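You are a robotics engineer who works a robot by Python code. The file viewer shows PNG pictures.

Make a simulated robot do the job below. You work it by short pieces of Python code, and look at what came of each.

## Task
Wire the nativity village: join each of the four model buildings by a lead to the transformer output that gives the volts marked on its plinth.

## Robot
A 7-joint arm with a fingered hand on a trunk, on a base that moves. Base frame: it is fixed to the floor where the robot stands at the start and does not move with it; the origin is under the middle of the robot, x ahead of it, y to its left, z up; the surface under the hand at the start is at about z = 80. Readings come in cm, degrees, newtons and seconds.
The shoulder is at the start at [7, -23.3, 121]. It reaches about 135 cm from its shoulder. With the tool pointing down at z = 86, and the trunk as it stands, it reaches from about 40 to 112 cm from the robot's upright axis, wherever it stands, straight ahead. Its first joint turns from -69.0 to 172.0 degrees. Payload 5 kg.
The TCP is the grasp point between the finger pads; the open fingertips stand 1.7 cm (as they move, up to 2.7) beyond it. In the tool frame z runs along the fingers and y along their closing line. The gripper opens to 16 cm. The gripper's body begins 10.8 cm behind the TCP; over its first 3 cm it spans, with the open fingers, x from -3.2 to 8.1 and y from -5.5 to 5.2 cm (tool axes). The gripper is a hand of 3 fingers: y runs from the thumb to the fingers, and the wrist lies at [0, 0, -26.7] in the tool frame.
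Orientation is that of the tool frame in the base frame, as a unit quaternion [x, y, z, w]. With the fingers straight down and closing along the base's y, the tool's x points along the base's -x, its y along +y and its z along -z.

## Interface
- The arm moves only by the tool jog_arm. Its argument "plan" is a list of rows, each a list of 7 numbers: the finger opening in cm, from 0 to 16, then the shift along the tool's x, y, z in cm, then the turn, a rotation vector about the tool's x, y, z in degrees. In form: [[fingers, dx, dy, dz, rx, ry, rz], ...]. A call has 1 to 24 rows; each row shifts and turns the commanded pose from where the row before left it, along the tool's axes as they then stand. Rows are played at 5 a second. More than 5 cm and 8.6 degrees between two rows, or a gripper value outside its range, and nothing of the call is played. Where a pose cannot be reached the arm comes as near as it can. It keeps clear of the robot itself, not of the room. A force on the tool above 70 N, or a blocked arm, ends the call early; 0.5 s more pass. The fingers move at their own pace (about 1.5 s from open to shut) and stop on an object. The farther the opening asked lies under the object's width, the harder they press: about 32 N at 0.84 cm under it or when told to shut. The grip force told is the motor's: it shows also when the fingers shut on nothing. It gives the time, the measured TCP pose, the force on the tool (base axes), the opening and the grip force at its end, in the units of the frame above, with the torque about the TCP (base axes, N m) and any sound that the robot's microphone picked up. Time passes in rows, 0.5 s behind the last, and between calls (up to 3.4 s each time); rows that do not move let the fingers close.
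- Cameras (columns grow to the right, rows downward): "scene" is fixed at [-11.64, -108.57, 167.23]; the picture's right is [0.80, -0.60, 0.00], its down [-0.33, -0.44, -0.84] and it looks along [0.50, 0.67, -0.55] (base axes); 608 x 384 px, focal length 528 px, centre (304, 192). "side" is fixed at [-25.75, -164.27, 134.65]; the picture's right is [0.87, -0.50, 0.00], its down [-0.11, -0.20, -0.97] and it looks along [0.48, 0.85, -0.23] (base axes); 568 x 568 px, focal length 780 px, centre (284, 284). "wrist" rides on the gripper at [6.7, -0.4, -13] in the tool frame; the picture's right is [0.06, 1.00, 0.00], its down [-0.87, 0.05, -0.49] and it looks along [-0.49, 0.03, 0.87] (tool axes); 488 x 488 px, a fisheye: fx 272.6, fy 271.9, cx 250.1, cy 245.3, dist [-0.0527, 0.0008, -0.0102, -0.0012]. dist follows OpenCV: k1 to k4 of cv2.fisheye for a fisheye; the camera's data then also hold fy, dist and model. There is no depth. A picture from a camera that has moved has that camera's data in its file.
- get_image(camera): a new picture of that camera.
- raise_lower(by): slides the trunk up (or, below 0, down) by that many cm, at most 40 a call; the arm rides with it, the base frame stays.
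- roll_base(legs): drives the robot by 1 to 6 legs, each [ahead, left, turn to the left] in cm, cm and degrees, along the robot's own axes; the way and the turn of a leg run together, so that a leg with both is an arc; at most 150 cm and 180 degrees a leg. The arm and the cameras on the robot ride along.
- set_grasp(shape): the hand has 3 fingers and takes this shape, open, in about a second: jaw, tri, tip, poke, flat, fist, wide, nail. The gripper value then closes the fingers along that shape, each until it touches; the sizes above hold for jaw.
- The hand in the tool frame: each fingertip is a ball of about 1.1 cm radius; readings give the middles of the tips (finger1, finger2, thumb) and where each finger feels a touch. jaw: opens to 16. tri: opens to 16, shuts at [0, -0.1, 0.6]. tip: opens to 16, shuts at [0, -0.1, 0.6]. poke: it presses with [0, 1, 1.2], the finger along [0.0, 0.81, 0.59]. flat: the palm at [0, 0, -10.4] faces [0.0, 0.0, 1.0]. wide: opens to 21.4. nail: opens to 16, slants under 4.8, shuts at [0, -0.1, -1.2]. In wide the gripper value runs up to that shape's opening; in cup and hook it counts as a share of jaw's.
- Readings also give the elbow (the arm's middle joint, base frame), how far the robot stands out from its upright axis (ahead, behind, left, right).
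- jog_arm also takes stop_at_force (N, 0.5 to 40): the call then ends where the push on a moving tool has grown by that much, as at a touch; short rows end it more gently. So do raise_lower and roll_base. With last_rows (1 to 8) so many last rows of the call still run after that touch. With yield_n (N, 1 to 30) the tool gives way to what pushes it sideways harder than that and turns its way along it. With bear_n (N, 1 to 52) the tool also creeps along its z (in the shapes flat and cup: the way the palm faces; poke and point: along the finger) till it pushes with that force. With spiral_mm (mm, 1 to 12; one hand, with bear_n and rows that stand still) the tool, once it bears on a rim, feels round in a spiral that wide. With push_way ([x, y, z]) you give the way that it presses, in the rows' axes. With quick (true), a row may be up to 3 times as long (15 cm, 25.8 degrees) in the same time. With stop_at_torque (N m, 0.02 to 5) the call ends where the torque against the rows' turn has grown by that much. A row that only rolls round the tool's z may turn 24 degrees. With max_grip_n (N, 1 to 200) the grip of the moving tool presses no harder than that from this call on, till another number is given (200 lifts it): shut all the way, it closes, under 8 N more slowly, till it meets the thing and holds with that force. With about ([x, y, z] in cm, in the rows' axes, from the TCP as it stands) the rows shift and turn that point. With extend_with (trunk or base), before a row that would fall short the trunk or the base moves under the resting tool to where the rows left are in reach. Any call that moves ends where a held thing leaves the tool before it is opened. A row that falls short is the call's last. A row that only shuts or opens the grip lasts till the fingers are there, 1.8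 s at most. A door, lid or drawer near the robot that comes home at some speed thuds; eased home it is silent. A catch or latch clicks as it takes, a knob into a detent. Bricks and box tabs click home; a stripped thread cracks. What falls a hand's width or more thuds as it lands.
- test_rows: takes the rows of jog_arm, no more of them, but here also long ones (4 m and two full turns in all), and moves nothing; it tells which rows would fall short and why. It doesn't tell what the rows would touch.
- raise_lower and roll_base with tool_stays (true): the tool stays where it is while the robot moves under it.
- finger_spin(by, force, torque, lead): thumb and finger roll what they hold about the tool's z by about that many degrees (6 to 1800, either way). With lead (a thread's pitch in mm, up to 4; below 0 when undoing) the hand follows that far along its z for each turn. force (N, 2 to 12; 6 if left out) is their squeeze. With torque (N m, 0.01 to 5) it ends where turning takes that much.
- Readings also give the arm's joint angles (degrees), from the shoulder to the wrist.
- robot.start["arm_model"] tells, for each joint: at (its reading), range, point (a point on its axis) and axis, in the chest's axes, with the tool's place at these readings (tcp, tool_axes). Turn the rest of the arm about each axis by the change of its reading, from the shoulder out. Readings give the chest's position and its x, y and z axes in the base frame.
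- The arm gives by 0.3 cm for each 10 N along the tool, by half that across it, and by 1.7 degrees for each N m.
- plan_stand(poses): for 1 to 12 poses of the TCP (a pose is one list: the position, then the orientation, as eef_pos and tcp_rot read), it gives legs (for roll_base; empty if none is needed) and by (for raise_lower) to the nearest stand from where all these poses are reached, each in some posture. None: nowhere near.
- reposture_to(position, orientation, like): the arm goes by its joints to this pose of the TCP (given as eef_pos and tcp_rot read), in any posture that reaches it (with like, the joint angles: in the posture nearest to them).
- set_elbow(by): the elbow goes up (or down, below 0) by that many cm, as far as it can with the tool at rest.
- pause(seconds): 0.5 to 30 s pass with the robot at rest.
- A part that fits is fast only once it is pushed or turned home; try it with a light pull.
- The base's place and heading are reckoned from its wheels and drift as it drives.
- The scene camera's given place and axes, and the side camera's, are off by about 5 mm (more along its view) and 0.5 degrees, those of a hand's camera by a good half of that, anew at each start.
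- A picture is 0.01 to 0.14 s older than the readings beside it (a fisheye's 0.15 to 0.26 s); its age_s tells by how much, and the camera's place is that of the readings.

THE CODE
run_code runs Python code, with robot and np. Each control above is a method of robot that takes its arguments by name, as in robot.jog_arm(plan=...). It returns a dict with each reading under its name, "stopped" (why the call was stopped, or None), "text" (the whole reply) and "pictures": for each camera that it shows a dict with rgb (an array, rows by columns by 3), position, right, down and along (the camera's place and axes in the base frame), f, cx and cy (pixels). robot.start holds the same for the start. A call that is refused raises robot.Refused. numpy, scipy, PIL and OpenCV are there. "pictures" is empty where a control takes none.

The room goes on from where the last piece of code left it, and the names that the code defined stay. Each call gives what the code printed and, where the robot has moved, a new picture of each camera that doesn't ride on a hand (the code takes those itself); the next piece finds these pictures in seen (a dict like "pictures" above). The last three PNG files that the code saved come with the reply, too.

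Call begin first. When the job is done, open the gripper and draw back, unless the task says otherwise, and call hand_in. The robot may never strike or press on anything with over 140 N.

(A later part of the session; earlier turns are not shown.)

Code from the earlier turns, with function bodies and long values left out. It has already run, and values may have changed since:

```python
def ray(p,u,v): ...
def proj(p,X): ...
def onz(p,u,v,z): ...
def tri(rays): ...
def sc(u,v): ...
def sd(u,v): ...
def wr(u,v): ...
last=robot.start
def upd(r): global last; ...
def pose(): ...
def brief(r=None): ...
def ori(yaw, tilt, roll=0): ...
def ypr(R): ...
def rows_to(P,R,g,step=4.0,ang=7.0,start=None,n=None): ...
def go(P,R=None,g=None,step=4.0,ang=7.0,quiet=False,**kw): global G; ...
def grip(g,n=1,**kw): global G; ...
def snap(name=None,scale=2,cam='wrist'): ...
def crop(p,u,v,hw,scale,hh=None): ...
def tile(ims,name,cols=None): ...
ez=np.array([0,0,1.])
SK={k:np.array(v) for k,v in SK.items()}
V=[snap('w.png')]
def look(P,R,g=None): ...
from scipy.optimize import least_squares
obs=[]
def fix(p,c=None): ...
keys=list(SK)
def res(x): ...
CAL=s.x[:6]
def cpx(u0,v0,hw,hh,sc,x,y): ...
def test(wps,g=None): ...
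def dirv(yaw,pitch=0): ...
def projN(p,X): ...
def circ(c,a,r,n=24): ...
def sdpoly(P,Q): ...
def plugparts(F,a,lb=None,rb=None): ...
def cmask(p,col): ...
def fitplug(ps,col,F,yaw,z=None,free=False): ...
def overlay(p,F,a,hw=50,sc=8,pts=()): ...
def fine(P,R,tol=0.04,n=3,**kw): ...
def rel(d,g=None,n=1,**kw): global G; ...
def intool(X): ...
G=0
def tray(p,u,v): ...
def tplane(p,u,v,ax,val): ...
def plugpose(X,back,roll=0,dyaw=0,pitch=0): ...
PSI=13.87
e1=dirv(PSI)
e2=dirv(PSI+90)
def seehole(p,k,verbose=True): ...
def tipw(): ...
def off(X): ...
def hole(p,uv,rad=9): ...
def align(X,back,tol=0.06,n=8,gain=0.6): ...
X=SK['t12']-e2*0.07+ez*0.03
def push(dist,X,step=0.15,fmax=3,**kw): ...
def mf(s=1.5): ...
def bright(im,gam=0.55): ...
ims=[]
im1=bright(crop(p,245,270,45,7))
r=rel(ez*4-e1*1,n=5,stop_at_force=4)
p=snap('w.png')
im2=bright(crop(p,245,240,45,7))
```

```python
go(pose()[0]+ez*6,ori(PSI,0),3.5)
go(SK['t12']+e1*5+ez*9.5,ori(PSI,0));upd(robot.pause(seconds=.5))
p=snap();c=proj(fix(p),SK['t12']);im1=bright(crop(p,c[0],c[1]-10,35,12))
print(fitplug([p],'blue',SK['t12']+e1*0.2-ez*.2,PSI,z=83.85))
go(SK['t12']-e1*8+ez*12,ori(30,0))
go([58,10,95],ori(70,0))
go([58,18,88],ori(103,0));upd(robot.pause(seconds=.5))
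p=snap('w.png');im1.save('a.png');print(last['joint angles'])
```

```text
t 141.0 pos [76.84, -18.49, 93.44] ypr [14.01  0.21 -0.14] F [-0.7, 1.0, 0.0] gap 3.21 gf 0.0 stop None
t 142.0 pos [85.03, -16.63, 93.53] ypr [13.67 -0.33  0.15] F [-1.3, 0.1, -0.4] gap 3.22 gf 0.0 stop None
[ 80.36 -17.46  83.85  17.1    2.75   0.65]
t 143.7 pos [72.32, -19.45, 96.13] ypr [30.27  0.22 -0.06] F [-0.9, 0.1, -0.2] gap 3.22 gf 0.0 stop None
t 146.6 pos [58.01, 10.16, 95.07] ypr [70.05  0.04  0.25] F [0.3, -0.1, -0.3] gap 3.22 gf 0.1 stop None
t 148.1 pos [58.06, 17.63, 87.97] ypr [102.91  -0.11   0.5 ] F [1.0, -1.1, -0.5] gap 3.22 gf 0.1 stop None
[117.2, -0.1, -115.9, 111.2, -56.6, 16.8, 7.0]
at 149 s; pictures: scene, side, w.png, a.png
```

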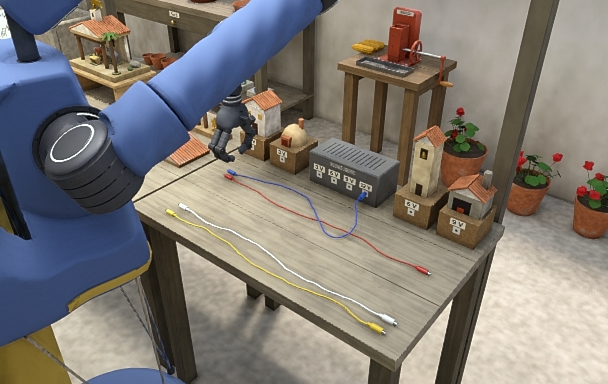

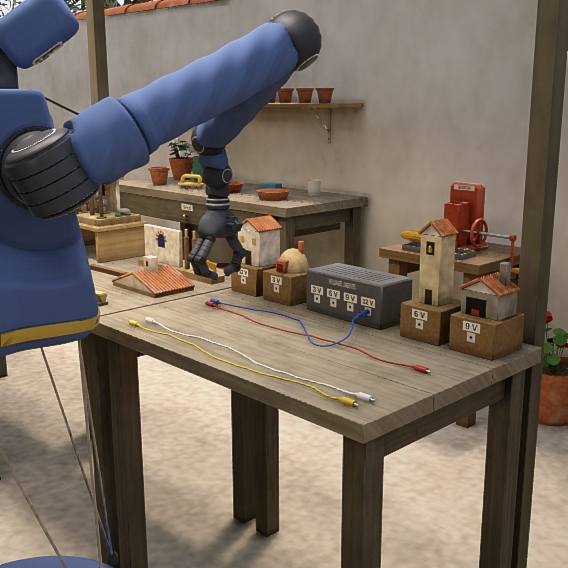

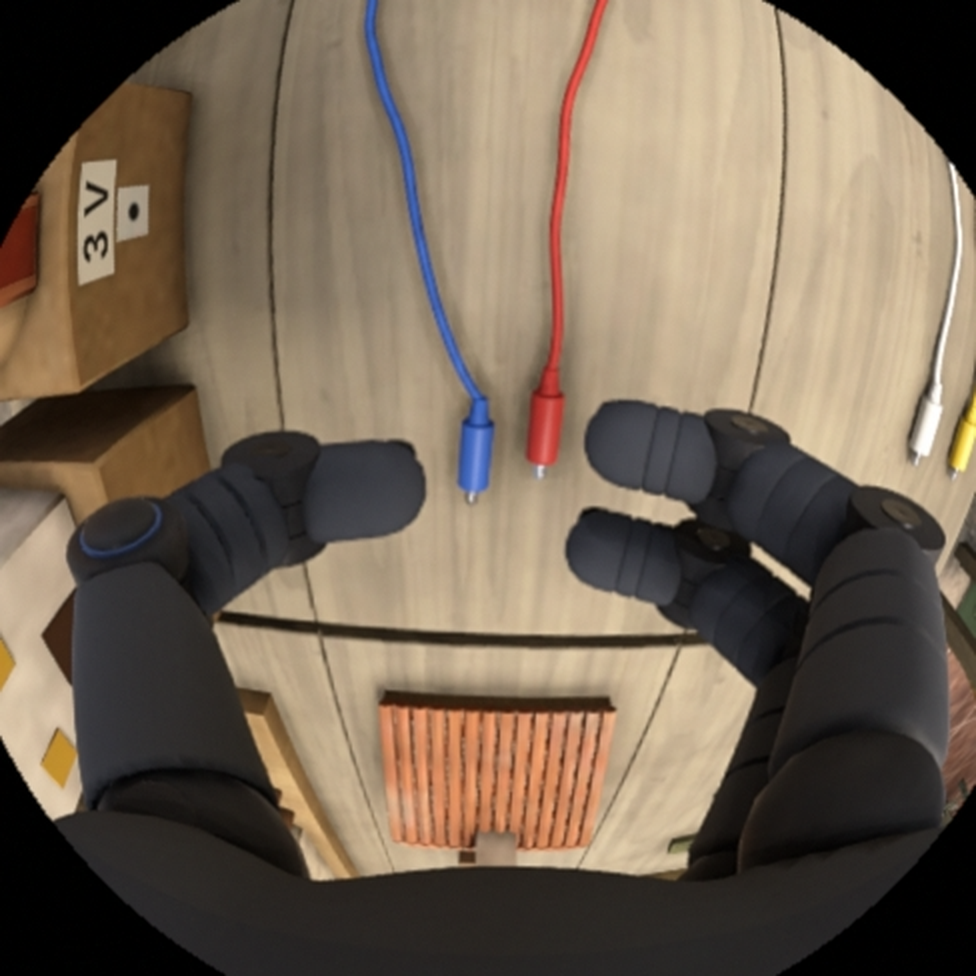

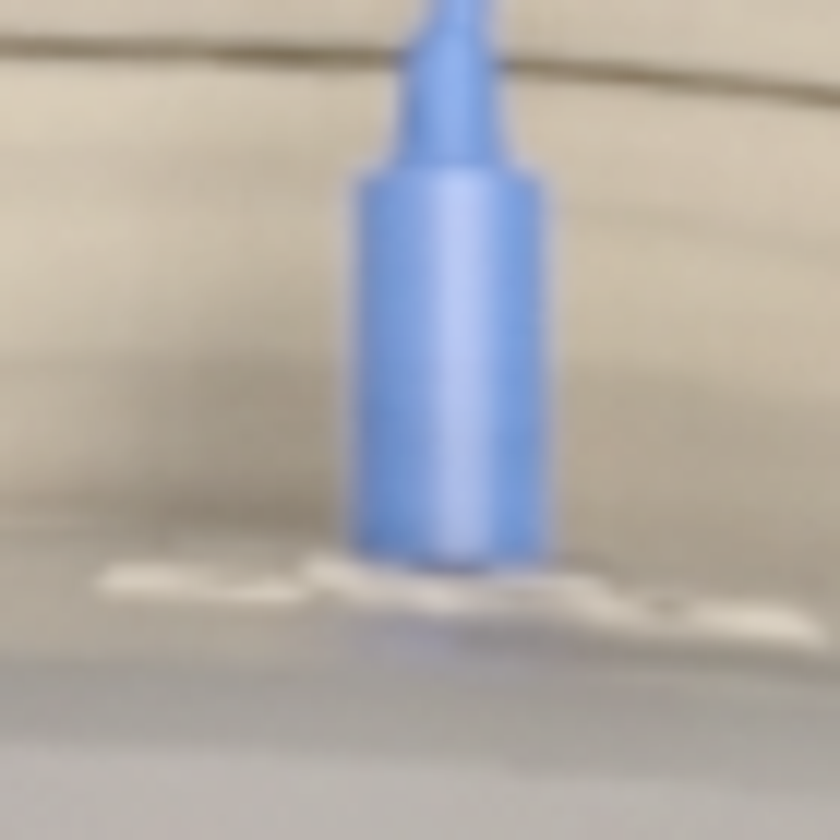

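```python
def tb(X): X=np.array(X);return np.array([X@e1,X@e2,X[2]])
def bt(a,b,z): return e1*a+e2*b+ez*z
q=fix(p)
def W(u,v,z=80.2,q_=None): return onz(q_ or q,(u+.5)/2-.5,(v+.5)/2-.5,z)
for uv in [(480,398),(445,340),(425,280),(410,190),(390,100)]: print('blue',tb(W(*uv)))
for uv in [(552,370),(558,300),(556,220),(570,100)]: print('red',tb(W(*uv)))
xb=fitplug([p],'blue',W(473,485,80.6),103,z=80.6);xr=fitplug([p],'red',W(542,460,80.6),103,z=80.6)
print(xb,tb(xb[:3]),xr,tb(xr[:3]))
print('white',W(920,450,80.6),'yellow',W(958,465,80.6))
for k,uv in [('o3',(66.5,105.5))]:
    h=hole(p,uv,4);obs.append((len(V),k,h));print(h,proj(q,SK[k]))
V.append(p)
```

```text
blue [61.33  4.17 80.2 ]
blue [62.74  1.83 80.2 ]
blue [63.52 -0.52 80.2 ]
blue [64.16 -4.05 80.2 ]
blue [65.06 -7.83 80.2 ]
red [58.59  2.88 80.2 ]
red [58.56  0.07 80.2 ]
red [58.83 -3.02 80.2 ]
red [58.55 -7.96 80.2 ]
[ 57.86  22.35  80.6  100.9    2.75   0.64] [61.53  7.83 80.6 ] [ 55.51  20.37  80.6  102.74   2.75   0.66] [58.77  6.47 80.6 ]
white [35.94 13.72 80.6 ] yellow [31.53 13.23 80.6 ]
[ 66.41 105.4 ] [ 65.71 106.13]
at 149 s; pictures: none, as the robot has not moved
```

```python
R=ori(PSI+90,0)
go(bt(58.6,0.5,83),R,1.5);grip(1.5,2)
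go(bt(58.6,0.5,80.8),R)
r=rel(-ez*1.3,n=8,stop_at_force=2.5);brief();print(r.get('touch'))
rel(ez*0.06);grip(0.6,2);print(last.get('touch'),last['finger_gap'])
p=snap();im1=crop(p,250,220,110,4)
r=rel(-e1*5.5,n=8,stop_at_force=8);brief();print(r.get('touch'))
p=snap();im2=crop(p,250,220,110,4);tile([im1,im2],'a.png')
```

```text
t 150.1 pos [56.72, 14.53, 82.63] ypr [103.81   0.07  -0.09] F [0.1, -0.5, -0.4] gap 1.4 gf 0.1 stop None
t 151.4 pos [56.77, 14.48, 80.88] ypr [103.81   0.07  -0.09] F [0.2, -0.3, -0.6] gap 1.45 gf 0.0 stop None
t 153.9 pos [56.81, 14.52, 79.97] ypr [103.81   0.07  -0.09] F [0.5, 0.3, 0.5] gap 1.48 gf 0.1 stop stopped in row 8: the force on the tool changed by as much as was asked; the commanded pose now lies on the row's line, as far along as the tool got
[None, [-1.46, 1.84, -0.08], None]
None 0.54
t 156.9 pos [56.35, 14.4, 80.15] ypr [103.65   0.1   -0.5 ] F [1.1, 1.2, 2.8] gap 0.6 gf 0.0 stop stopped in row 2: the force on the tool changed by as much as was asked; the commanded pose now lies on the row's line, as far along as the tool got
None
at 157 s; pictures: scene, side, a.png
```

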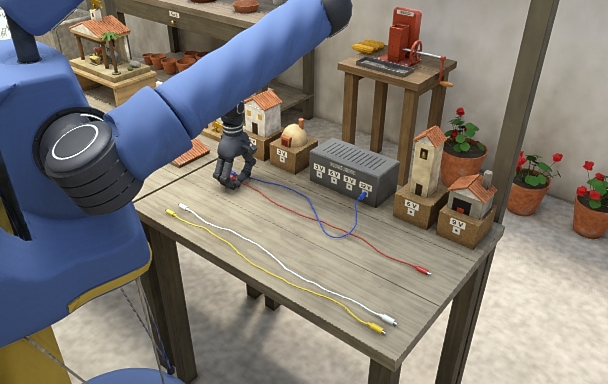

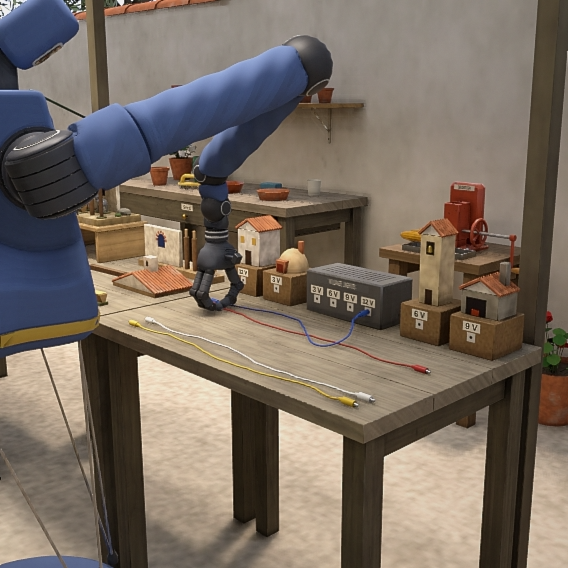

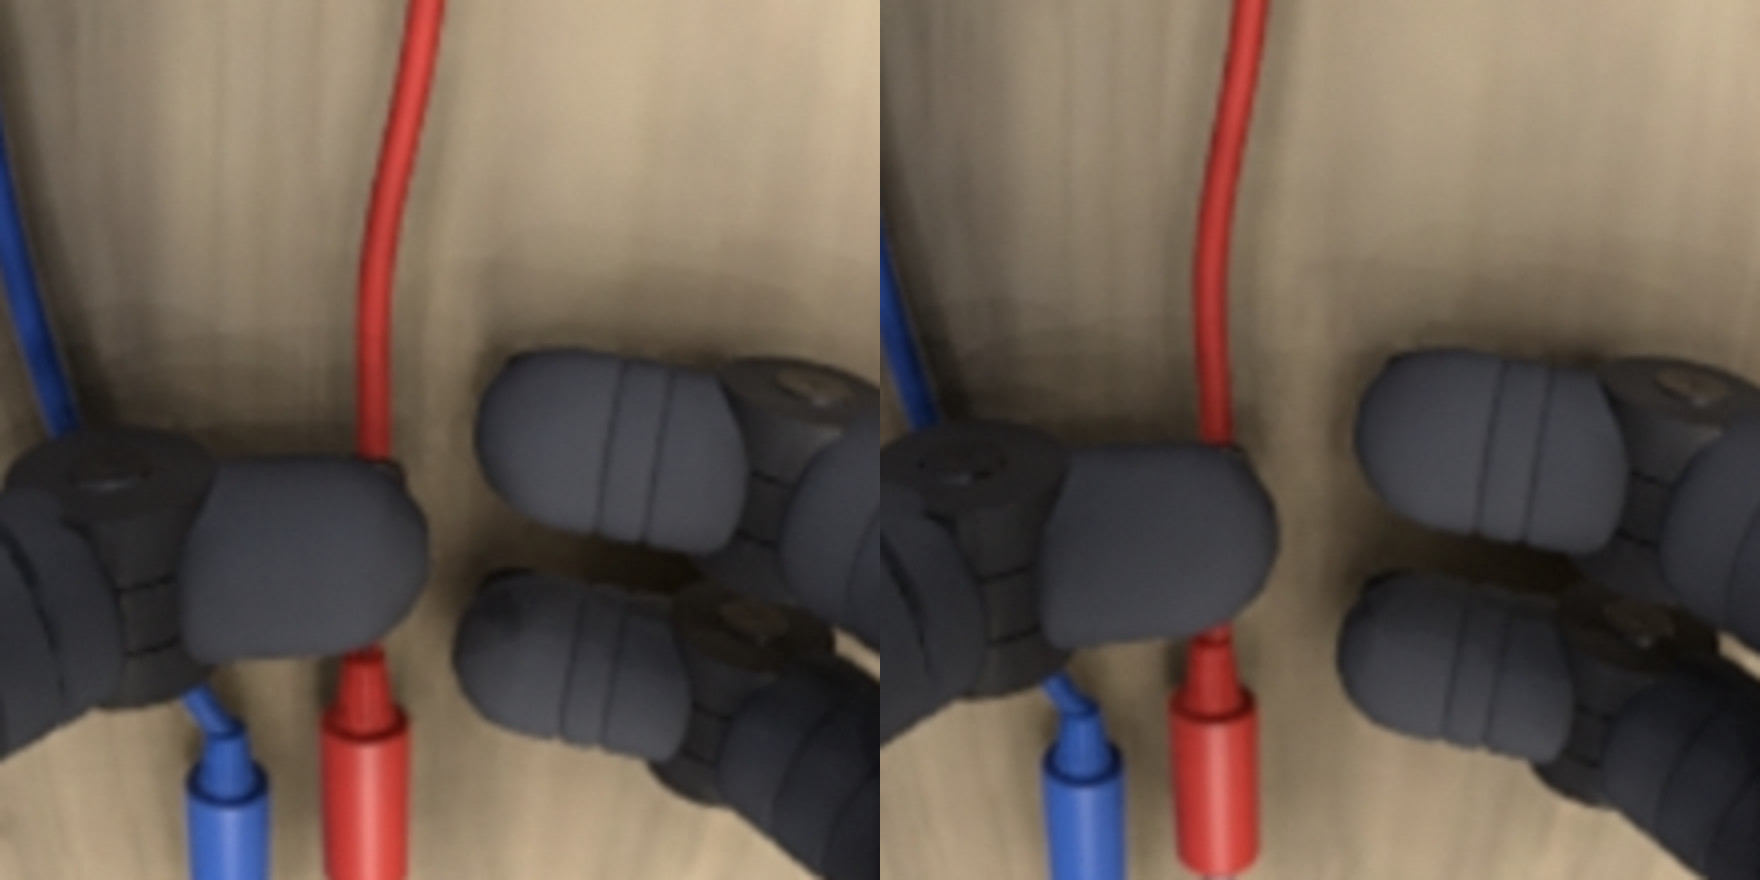

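```python
rel(ez*3,g=2.5,n=3);go(bt(58.6,1.5,84.5),R);upd(robot.pause(seconds=1))
p=snap('w.png');q=fix(p)
xb=fitplug([p],'blue',xb[:3],103,z=80.6);xr=fitplug([p],'red',xr[:3]+e1*.5,103,z=80.6)
print(xb,tb(xb[:3]),xr,tb(xr[:3]))
```

```text
t 159.5 pos [56.45, 15.55, 84.68] ypr [103.65  -0.     0.  ] F [0.4, -0.5, -0.7] gap 2.53 gf 0.2 stop None
[57.81 22.43 80.6  99.12  2.74  0.58] [61.5   7.91 80.6 ] [ 55.74  20.43  80.6  105.2    2.75   0.65] [59.01  6.47 80.6 ]
at 161 s; pictures: scene, side, w.png
```

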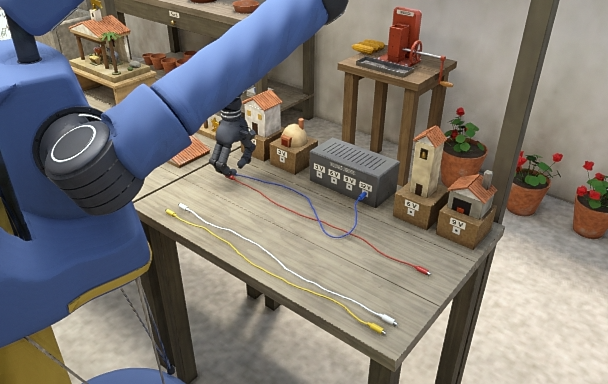

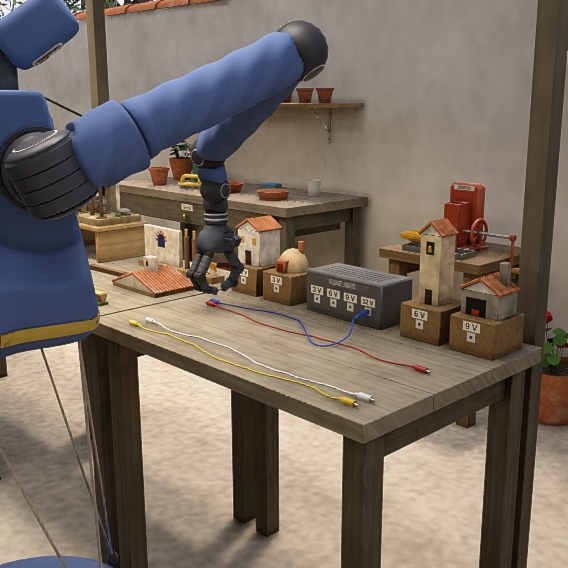

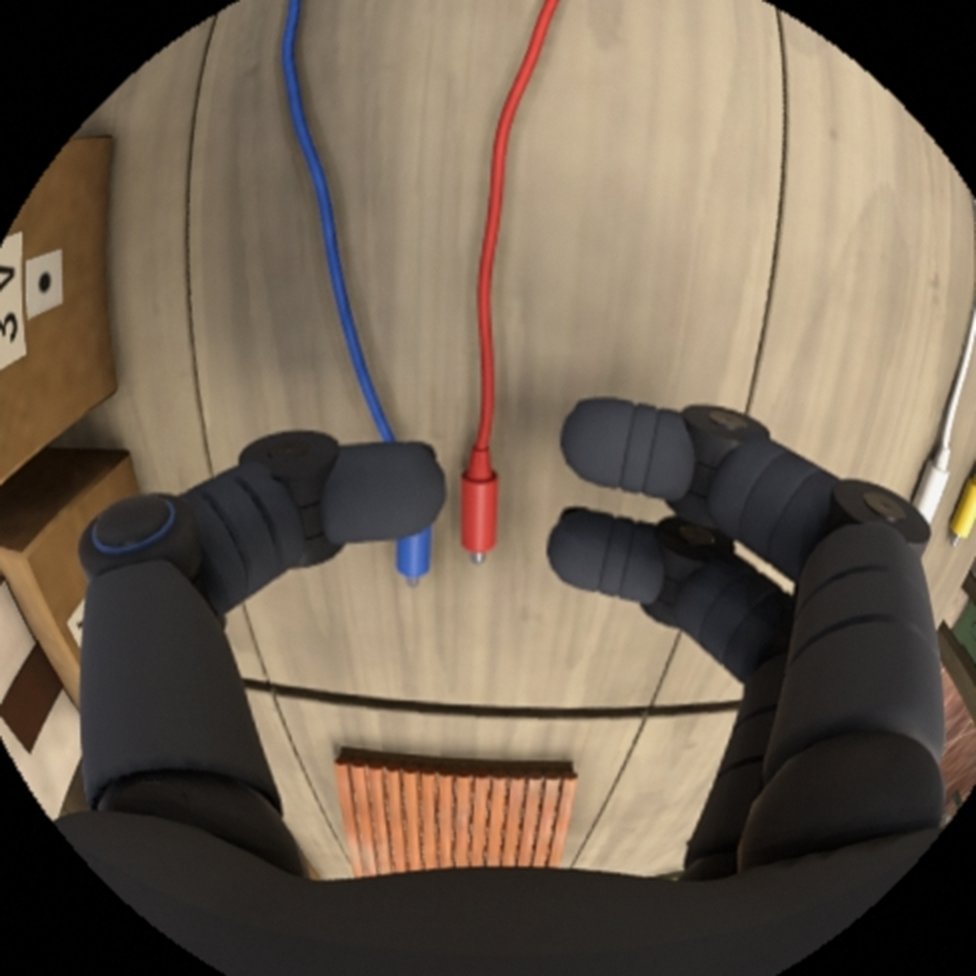

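```python
go(bt(55,0.5,88),R)
upd(robot.set_grasp(shape='jaw'));r=grip(9,3);print(r['fingertips'])
th=np.array(r['fingertips'][2])
def thumb_at(a,b,z): return bt(a,b,z)-R.apply(th)
go(thumb_at(60.9,0.5,83),R)
r=rel(-ez*2.2,n=10,stop_at_force=2.5);brief();print(r.get('touch'))
rel(ez*0.15);upd(robot.pause(seconds=.5));brief()
p=snap('w.png');print(tb(pose()[0]+pose()[1].apply(th)))
```

```text
t 162.1 pos [53.23, 13.61, 87.84] ypr [104.13   0.02   0.16] F [-0.3, -0.4, -0.2] gap 2.53 gf 0.1 stop None
[[1.45, 5.48, 0.65], [-1.45, 5.56, 0.69], [-0.02, -5.68, 0.5]]
t 166.1 pos [53.65, 13.79, 83.31] ypr [104.13  -0.14   0.18] F [0.7, 0.9, 0.3] gap 9.0 gf 0.2 stop None
t 168.4 pos [53.33, 13.76, 81.96] ypr [104.13  -0.05   0.25] F [-0.9, -0.5, 0.3] gap 9.01 gf 0.1 stop stopped in row 9: the force on the tool changed by as much as was asked; the commanded pose now lies on the row's line, as far along as the tool got
[None, [-1.63, 5.79, 1.92], None]
t 170.0 pos [53.24, 13.79, 82.07] ypr [104.13   0.02   0.16] F [-0.2, 0.1, 1.1] gap 9.0 gf 0.1 stop None
[60.67  0.67 81.55]
at 170 s; pictures: scene, side, w.png
```

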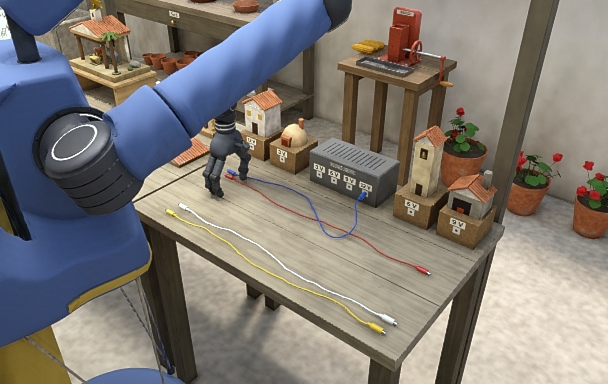

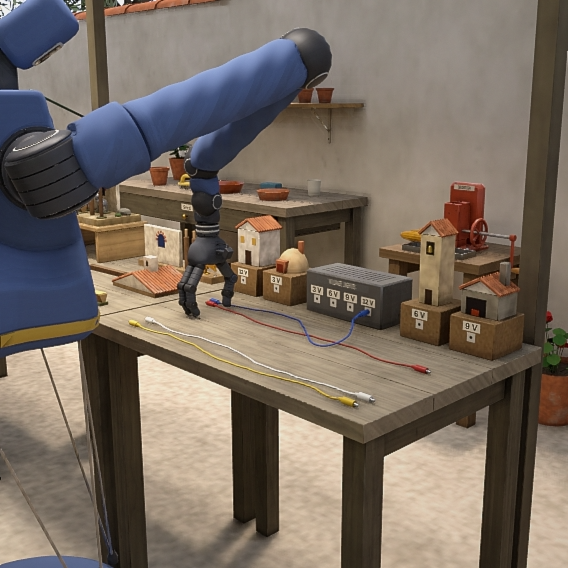

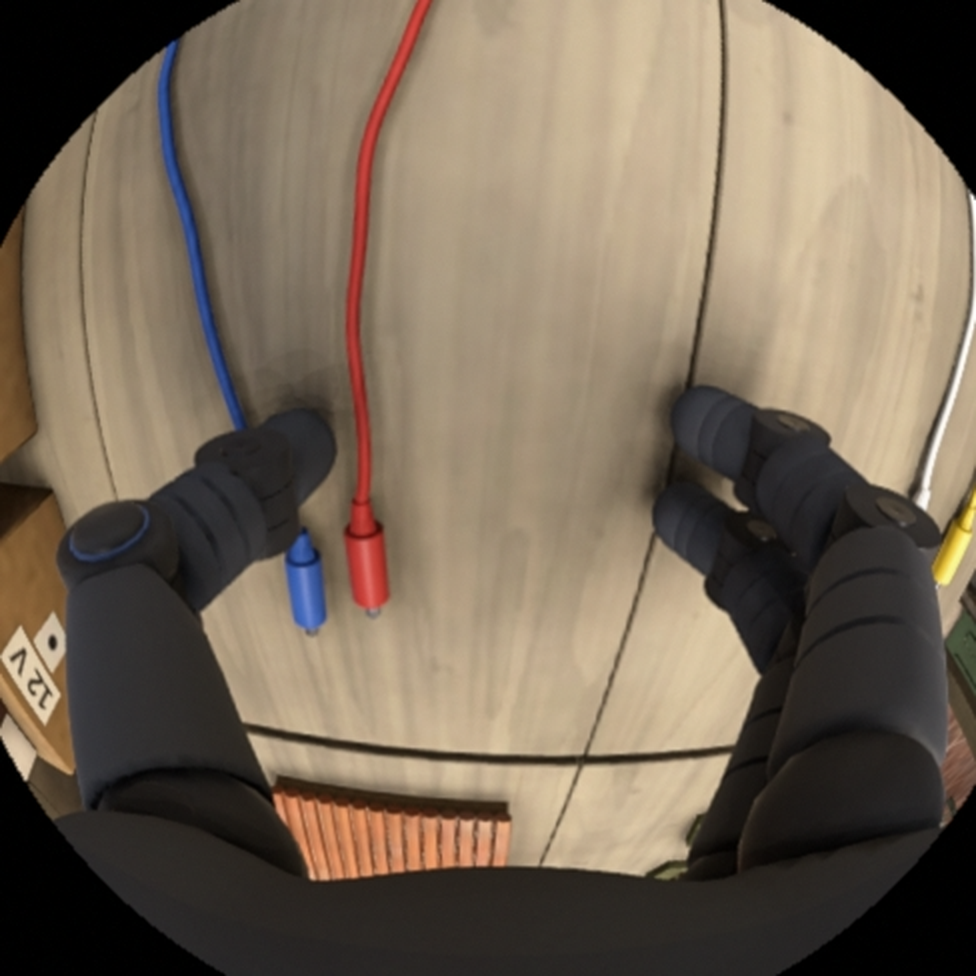

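```python
h=hole(p,(26.5,320.5),2);print(h,proj(fix(p),SK['h12']))
if h is not None: obs.append((len(V),'h12',h));V.append(p)
R=ori(PSI+90,0,3)
go(thumb_at(60.7,0.8,81.42),R)
ims=[]
for a_,b_ in [(60.3,2.6),(59.3,4.2),(57.3,5.0),(55.3,5.2)]:
    r=go(thumb_at(a_,b_,81.42),R,step=0.6,stop_at_force=6);print(r.get('touch'))
    p=snap();ims.append(crop(p,190,260,90,4))
    if r['stopped']: break
tile(ims,'a.png',2)
```

```text
[ 30.14 320.78] [ 25.54 319.82]
t 170.7 pos [53.46, 13.94, 82.2] ypr [103.65   0.24   2.66] F [0.4, 0.0, 0.3] gap 8.99 gf 0.1 stop None
t 171.8 pos [52.5, 15.61, 82.21] ypr [103.64  -0.12   3.11] F [0.6, -0.1, 1.2] gap 8.99 gf 0.1 stop None
None
t 173.0 pos [51.02, 16.93, 82.18] ypr [104.06   0.06   3.1 ] F [-0.9, -0.7, 0.1] gap 8.99 gf 0.0 stop None
None
t 174.3 pos [49.01, 17.15, 82.23] ypr [104.06   0.04   2.94] F [-0.5, 0.5, 0.4] gap 9.0 gf 0.1 stop None
[None, None, [-0.76, -5.05, 1.0]]
t 175.7 pos [46.83, 16.84, 82.17] ypr [103.73  -0.15   2.79] F [1.3, -0.7, 0.0] gap 9.0 gf 0.0 stop None
[None, None, [-0.83, -4.96, 1.01]]
at 176 s; pictures: scene, side, a.png
```

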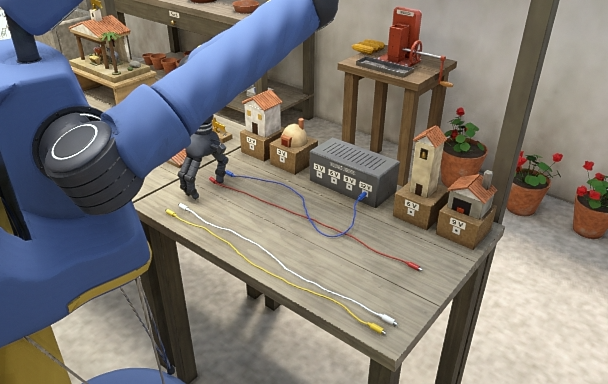

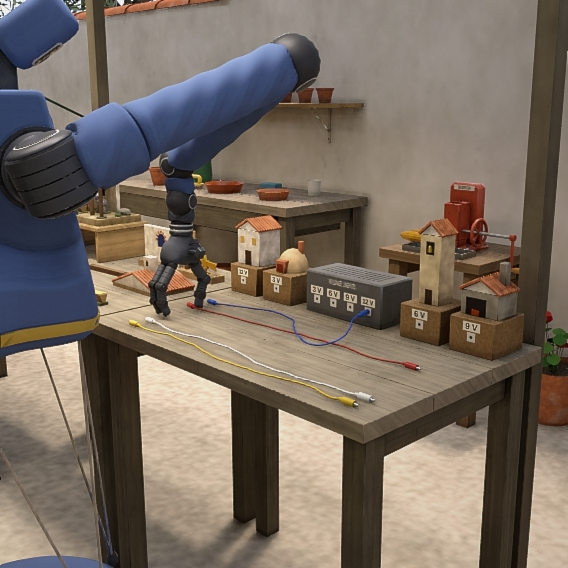

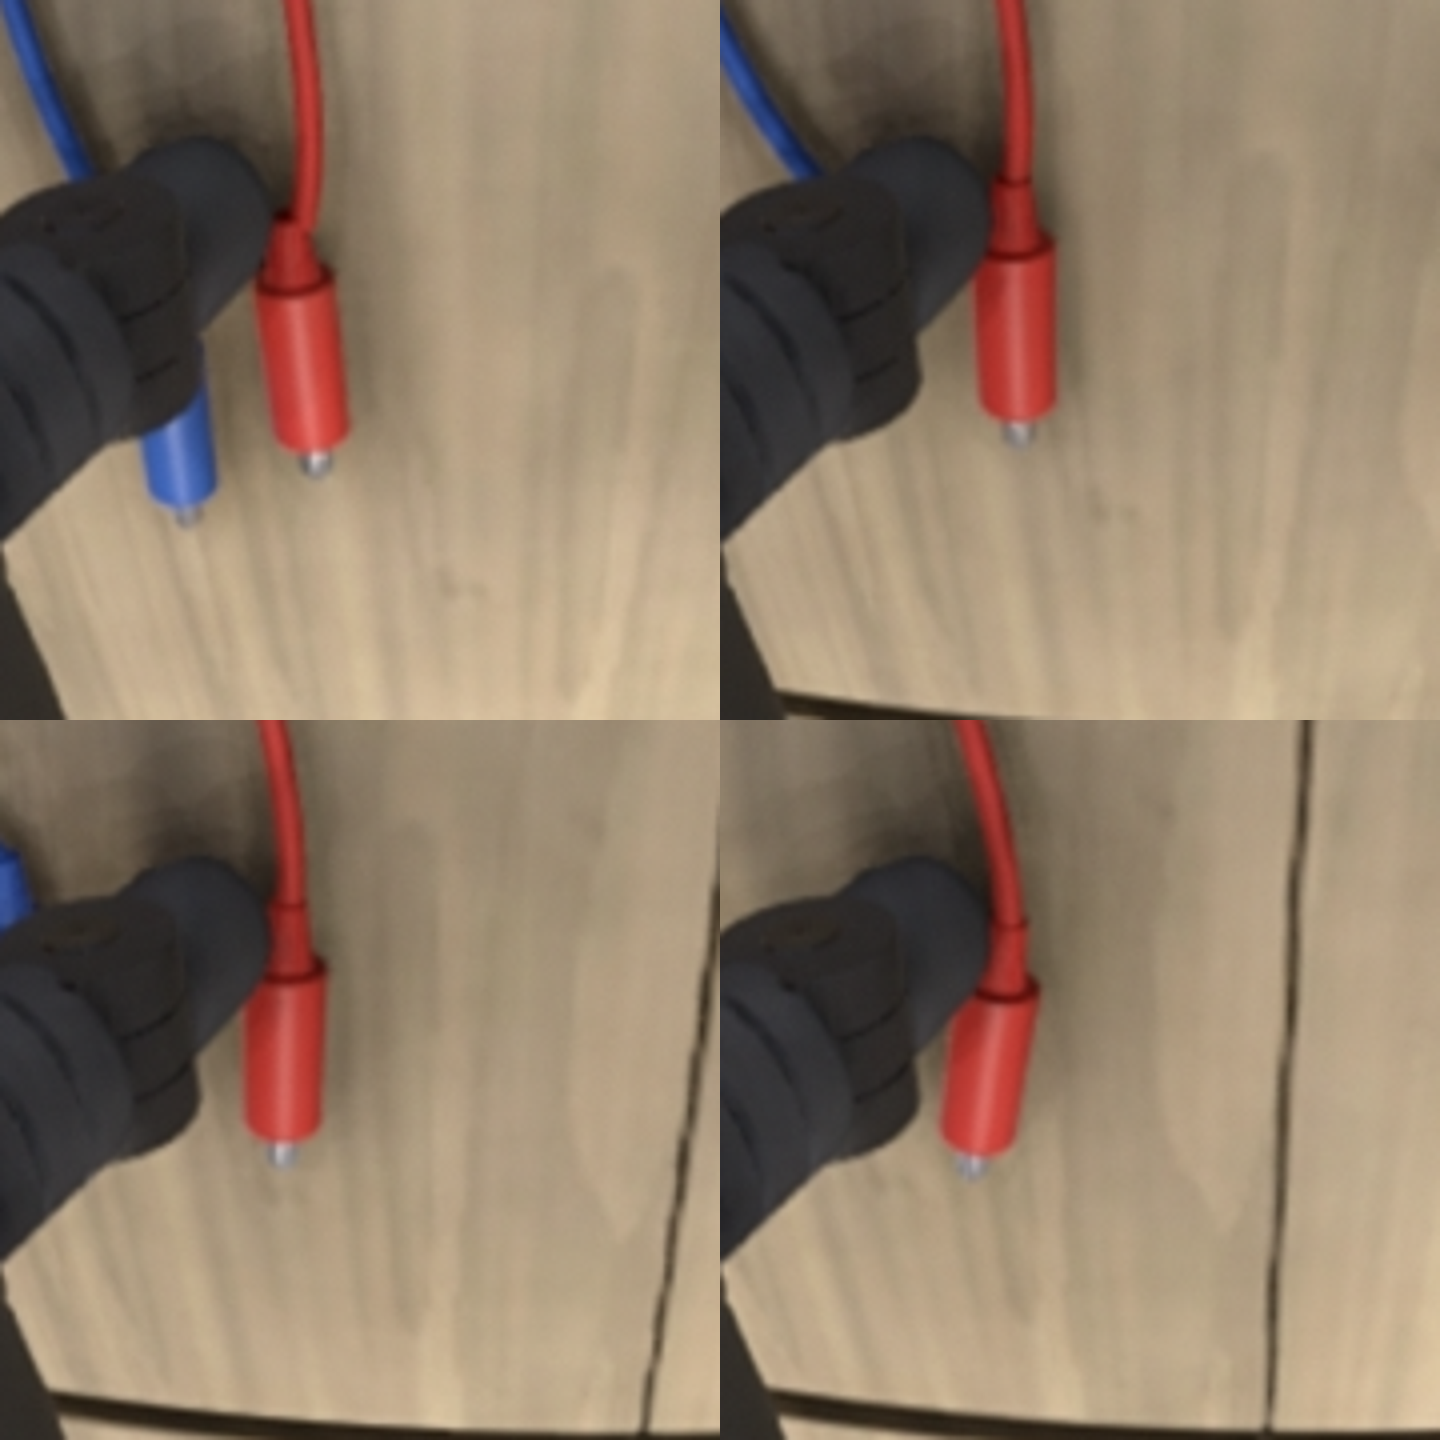

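```python
obs[-1]=(obs[-1][0],'h12',np.array([26.2,320.4]))
rel(e1*0.4);rel(ez*6,n=3)
upd(robot.set_grasp(shape='nail'));grip(3.5,2)
R=ori(PSI+90,0)
go(bt(61,5.5,86),R);upd(robot.pause(seconds=1))
p=snap('w.png');q=fix(p)
xb=fitplug([p],'blue',xb[:3],103,z=80.6)
print(xb,tb(xb[:3]))
for k in ['h12','o3']: print(k,proj(q,SK[k]))
```

```text
t 182.8 pos [57.99, 19.86, 85.76] ypr [103.65  -0.35   0.45] F [0.1, 0.2, 0.0] gap 3.57 gf 0.0 stop None
[ 56.86  22.3   80.6  100.74   2.75   0.65] [60.55  8.02 80.6 ]
h12 [ 73.53 256.46]
o3 [58.18 73.79]
at 184 s; pictures: scene, side, w.png
```

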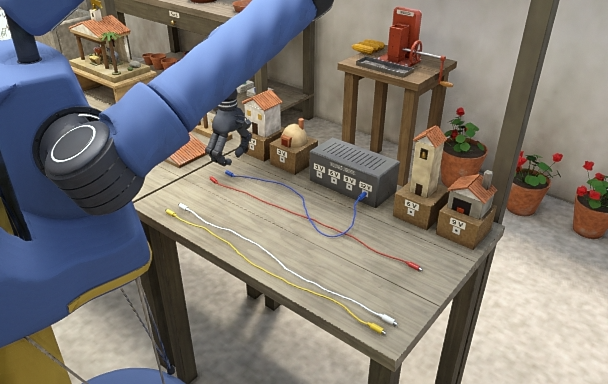

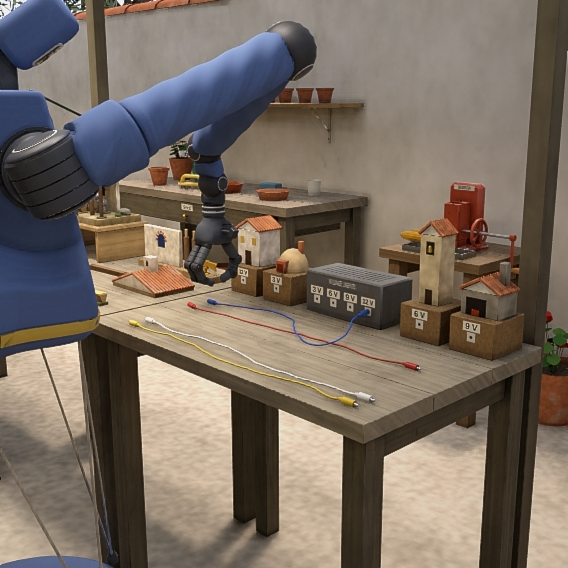

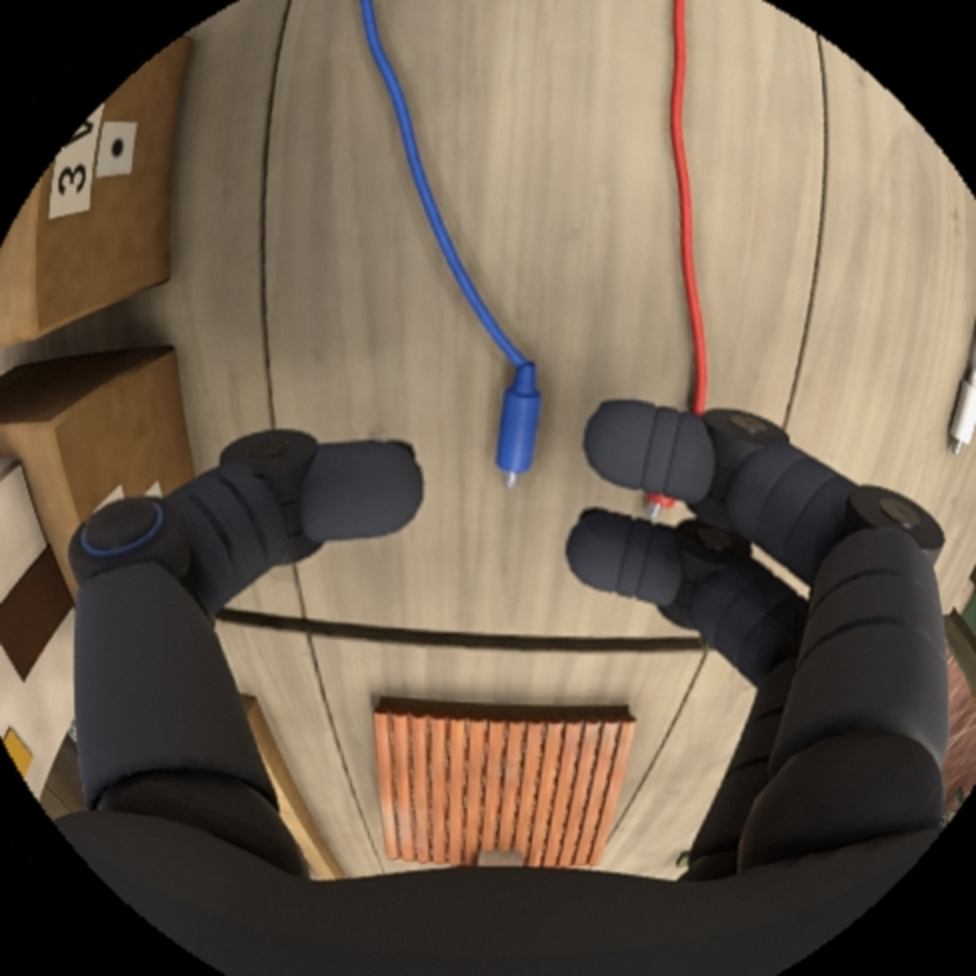

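```python
def descend(col,x,S=2.65,al=5,gap=2.4,zt=80.6):
    F,yaw=x[:3],x[3]
    R=ori(yaw+al,0);P=F-dirv(yaw)*S;P[2]=zt+1.9
    go(P,R,gap,step=2);upd(robot.pause(seconds=.5))
    p=snap();x=fitplug([p],col,F,yaw,z=zt);F,yaw=x[:3],x[3]
    R=ori(yaw+al,0);P=F-dirv(yaw)*S;P[2]=zt+0.2
    go(P,R)
    r=rel(-ez*1.5,n=9,stop_at_force=2.5);brief();print(r.get('touch'))
    for i in range(3):
        upd(robot.pause(seconds=.5));p=snap();x=fitplug([p],col,F,yaw,z=pose()[0][2]+0.72 if abs(pose()[0][2]+0.72-zt)<0.25 else zt);F,yaw=x[:3],x[3]
        d=F-dirv(yaw)*S-pose()[0];d[2]=0
        print('fit',x,'tool',intool(F),'al',ypr(pose()[1])[0]-yaw,'corr',d)
        if np.linalg.norm(d)<0.12 or i==2: break
        rel(d*0.8+ez*0.04)
    overlay(p,F,dirv(yaw),70,6).save('a.png')
    return x
x=descend('blue',xb)
```

```text
t 184.6 pos [57.26, 19.99, 82.51] ypr [105.69  -0.     0.  ] F [0.2, 0.4, 0.0] gap 2.57 gf 0.4 stop None
t 185.8 pos [57.28, 19.54, 80.92] ypr [105.69  -0.     0.  ] F [0.0, 0.6, 0.4] gap 2.33 gf 0.0 stop None
t 187.9 pos [57.37, 19.44, 79.77] ypr [105.69  -0.     0.  ] F [-0.6, 0.2, 0.5] gap 2.34 gf 0.0 stop stopped in row 8: the force on the tool changed by as much as was asked; the commanded pose now lies on the row's line, as far along as the tool got
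[[1.46, 1.98, -0.04], None, None]
fit [ 56.9   22.36  80.49 100.65   2.77   0.67] tool [-2.93 -0.34 -0.72] al 5.034594267592027 corr [0.02 0.31 0.  ]
fit [ 56.93  22.11  80.54 100.89   2.76   0.65] tool [-2.53 -0.21 -0.72] al 4.796194961880147 corr [ 0.02 -0.11  0.  ]
at 190 s; pictures: scene, side, a.png
```

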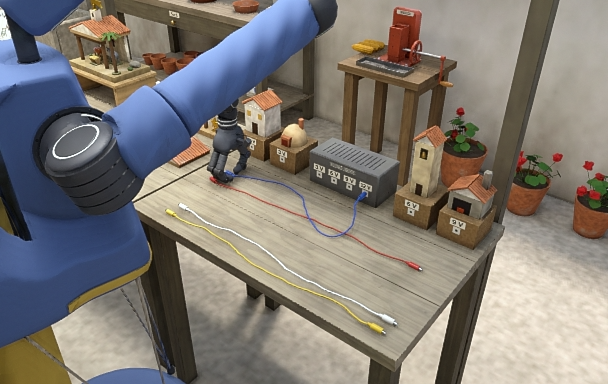

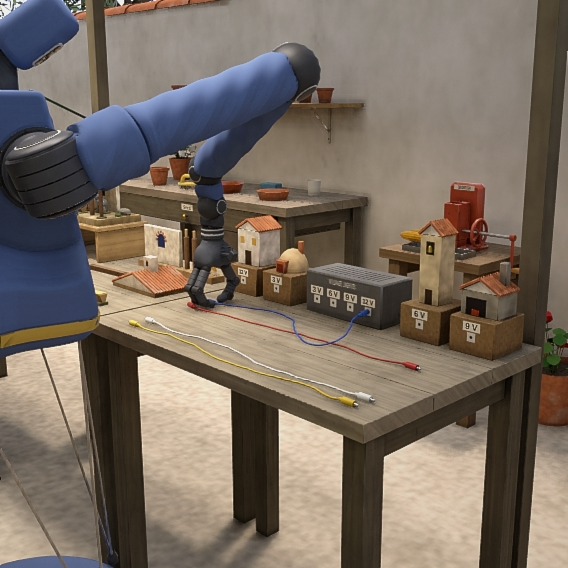

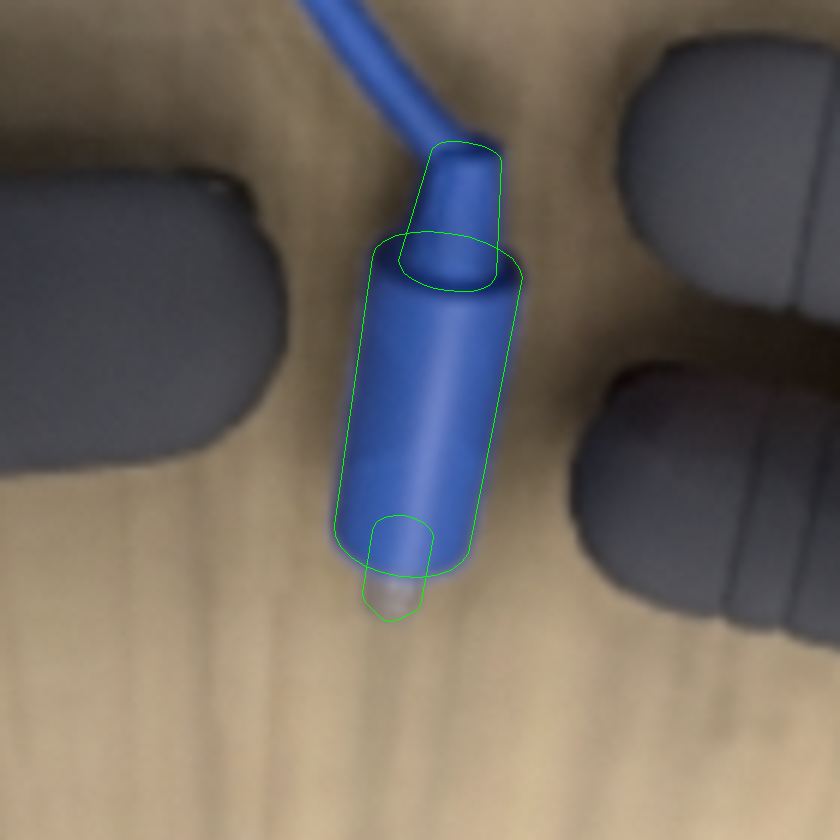

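```python
def closeup(gn=22):
    global G
    G=0
    r=upd(robot.jog_arm(plan=[[0,0,0,0,0,0,0]]*8,max_grip_n=5,bear_n=3));print(r['finger_gap'],r.get('touch'),r['eef_pos'])
    p0=snap()
    r=rel([0,0,0.9],n=2);print(r['finger_gap'],r.get('touch'),r['stopped'])
    r=grip(0,4,max_grip_n=gn);upd(robot.pause(seconds=1));print(last['finger_gap'],last.get('touch'),last['grasp_force'])
    p1=snap()
    r=rel([0,0,3.2],n=4);upd(robot.pause(seconds=1));print(last['finger_gap'],last.get('touch'),last['fingertips'])
    p2=snap()
    tile([bright(crop(p_,248,255,32,10,52),.7) for p_ in (p0,p1,p2)],'a.png')
    return p0,p1,p2
PP=closeup()
```

```text
0.65 [[1.33, 0.57, -0.8], [-1.47, 0.8, -0.56], [-0.05, -0.7, -1.13]] [57.4, 19.6, 79.77]
0.62 [[1.21, 0.42, -0.81], [-1.46, 0.35, -0.9], [-0.15, -0.78, -1.09]] None
0.35 [[1.25, 0.32, -0.36], [-1.42, 0.28, -0.98], [-0.28, -0.58, -0.78]] 15.5
0.31 [[1.01, 0.3, -0.38], [-1.3, 0.31, -0.68], [-0.39, -0.72, -0.61]] [[1.56, 0.98, -1.26], [-1.51, 1.14, -1.14], [0.02, -1.52, -1.41]]
at 198 s; pictures: scene, side, a.png
```

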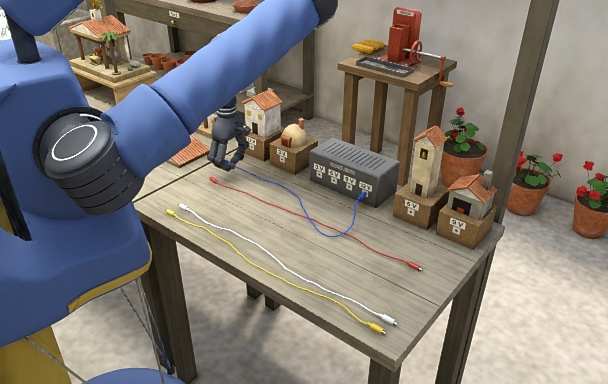

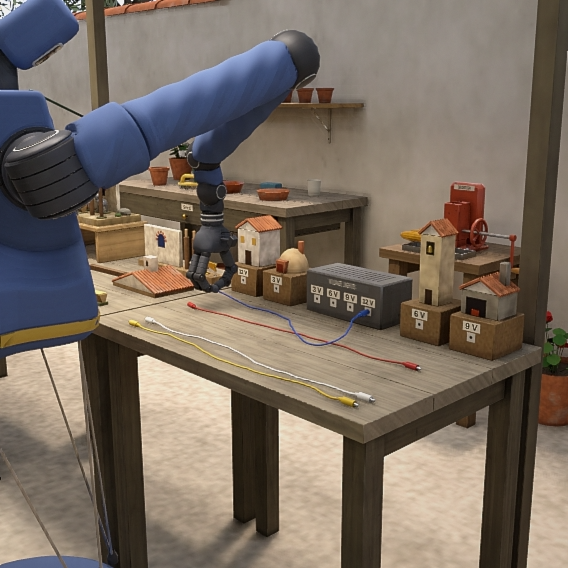

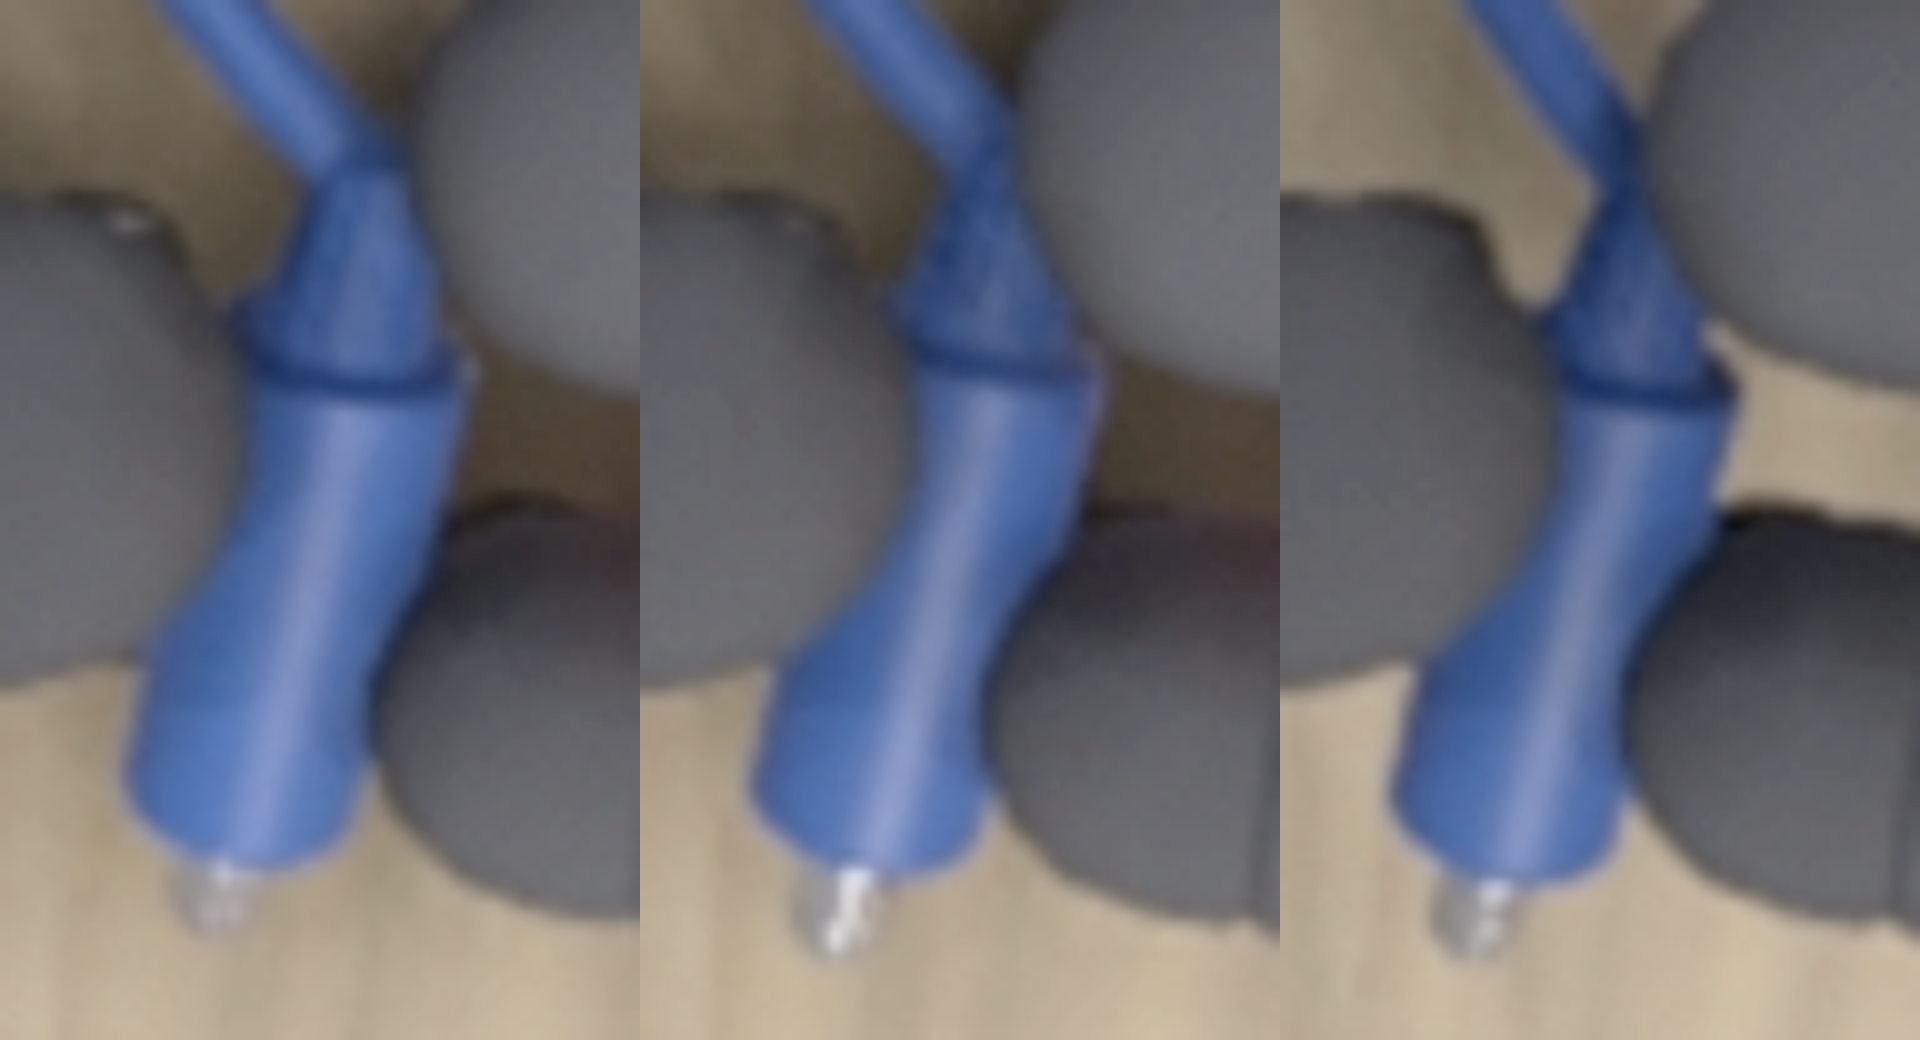

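```python
def refit():
    global CAL,SK
    def res(x):
        c=x[:6];X=x[6:30].reshape(-1,3);D=x[30:].reshape(-1,6)
        out=[]
        for i,k,h in obs: out+=list((proj(fix(V[i],c+D[i]),X[keys.index(k)])-h)/0.25)
        return np.r_[out,c[:3]/0.3,c[3:]/0.3,(D[:,:3]/0.07).ravel(),(D[:,3:]/0.1).ravel(),(X[keys.index('t12')]@e1-73.92)/0.08,(X[:,2]-X[:,2].mean())/0.08]
    x0=np.r_[CAL,np.array([SK[k] for k in keys]).ravel(),np.zeros(6*len(V))]
    s=least_squares(res,x0);print(s.x[:6],s.cost)
    sig=np.sqrt(np.diag(np.linalg.inv(s.jac.T@s.jac)));print(sig[:6])
    for i,k in enumerate(keys): print(k,tb(s.x[6+3*i:9+3*i]),sig[6+3*i:9+3*i])
    return s
s=refit()
tile([crop(V[10],240,340,100,5),crop(V[8],300,330,100,5),crop(V[9],385,320,100,5),crop(V[7],265,340,100,5),crop(V[5],310,340,100,5),crop(V[6],255,320,100,5)],'b.png',3)
```

```text
[ 0.07  0.07  0.42 -0.17 -0.03 -0.19] 7.568122071525964
[0.11 0.13 0.12 0.18 0.2  0.2 ]
h12 [74.06  9.13 83.98] [0.17 0.1  0.16]
o3 [74.   -4.56 83.98] [0.16 0.08 0.17]
t3 [ 73.83 -19.46  84.07] [0.1  0.1  0.16]
t6 [ 73.85 -25.11  84.05] [0.09 0.09 0.15]
t9 [ 73.86 -30.76  84.03] [0.08 0.09 0.15]
t12 [ 73.88 -36.43  84.  ] [0.07 0.09 0.15]
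b6 [ 73.95 -51.44  84.02] [0.21 0.13 0.17]
f9 [ 73.83 -65.03  84.05] [0.21 0.1  0.17]
at 198 s; pictures: none, as the robot has not moved
```

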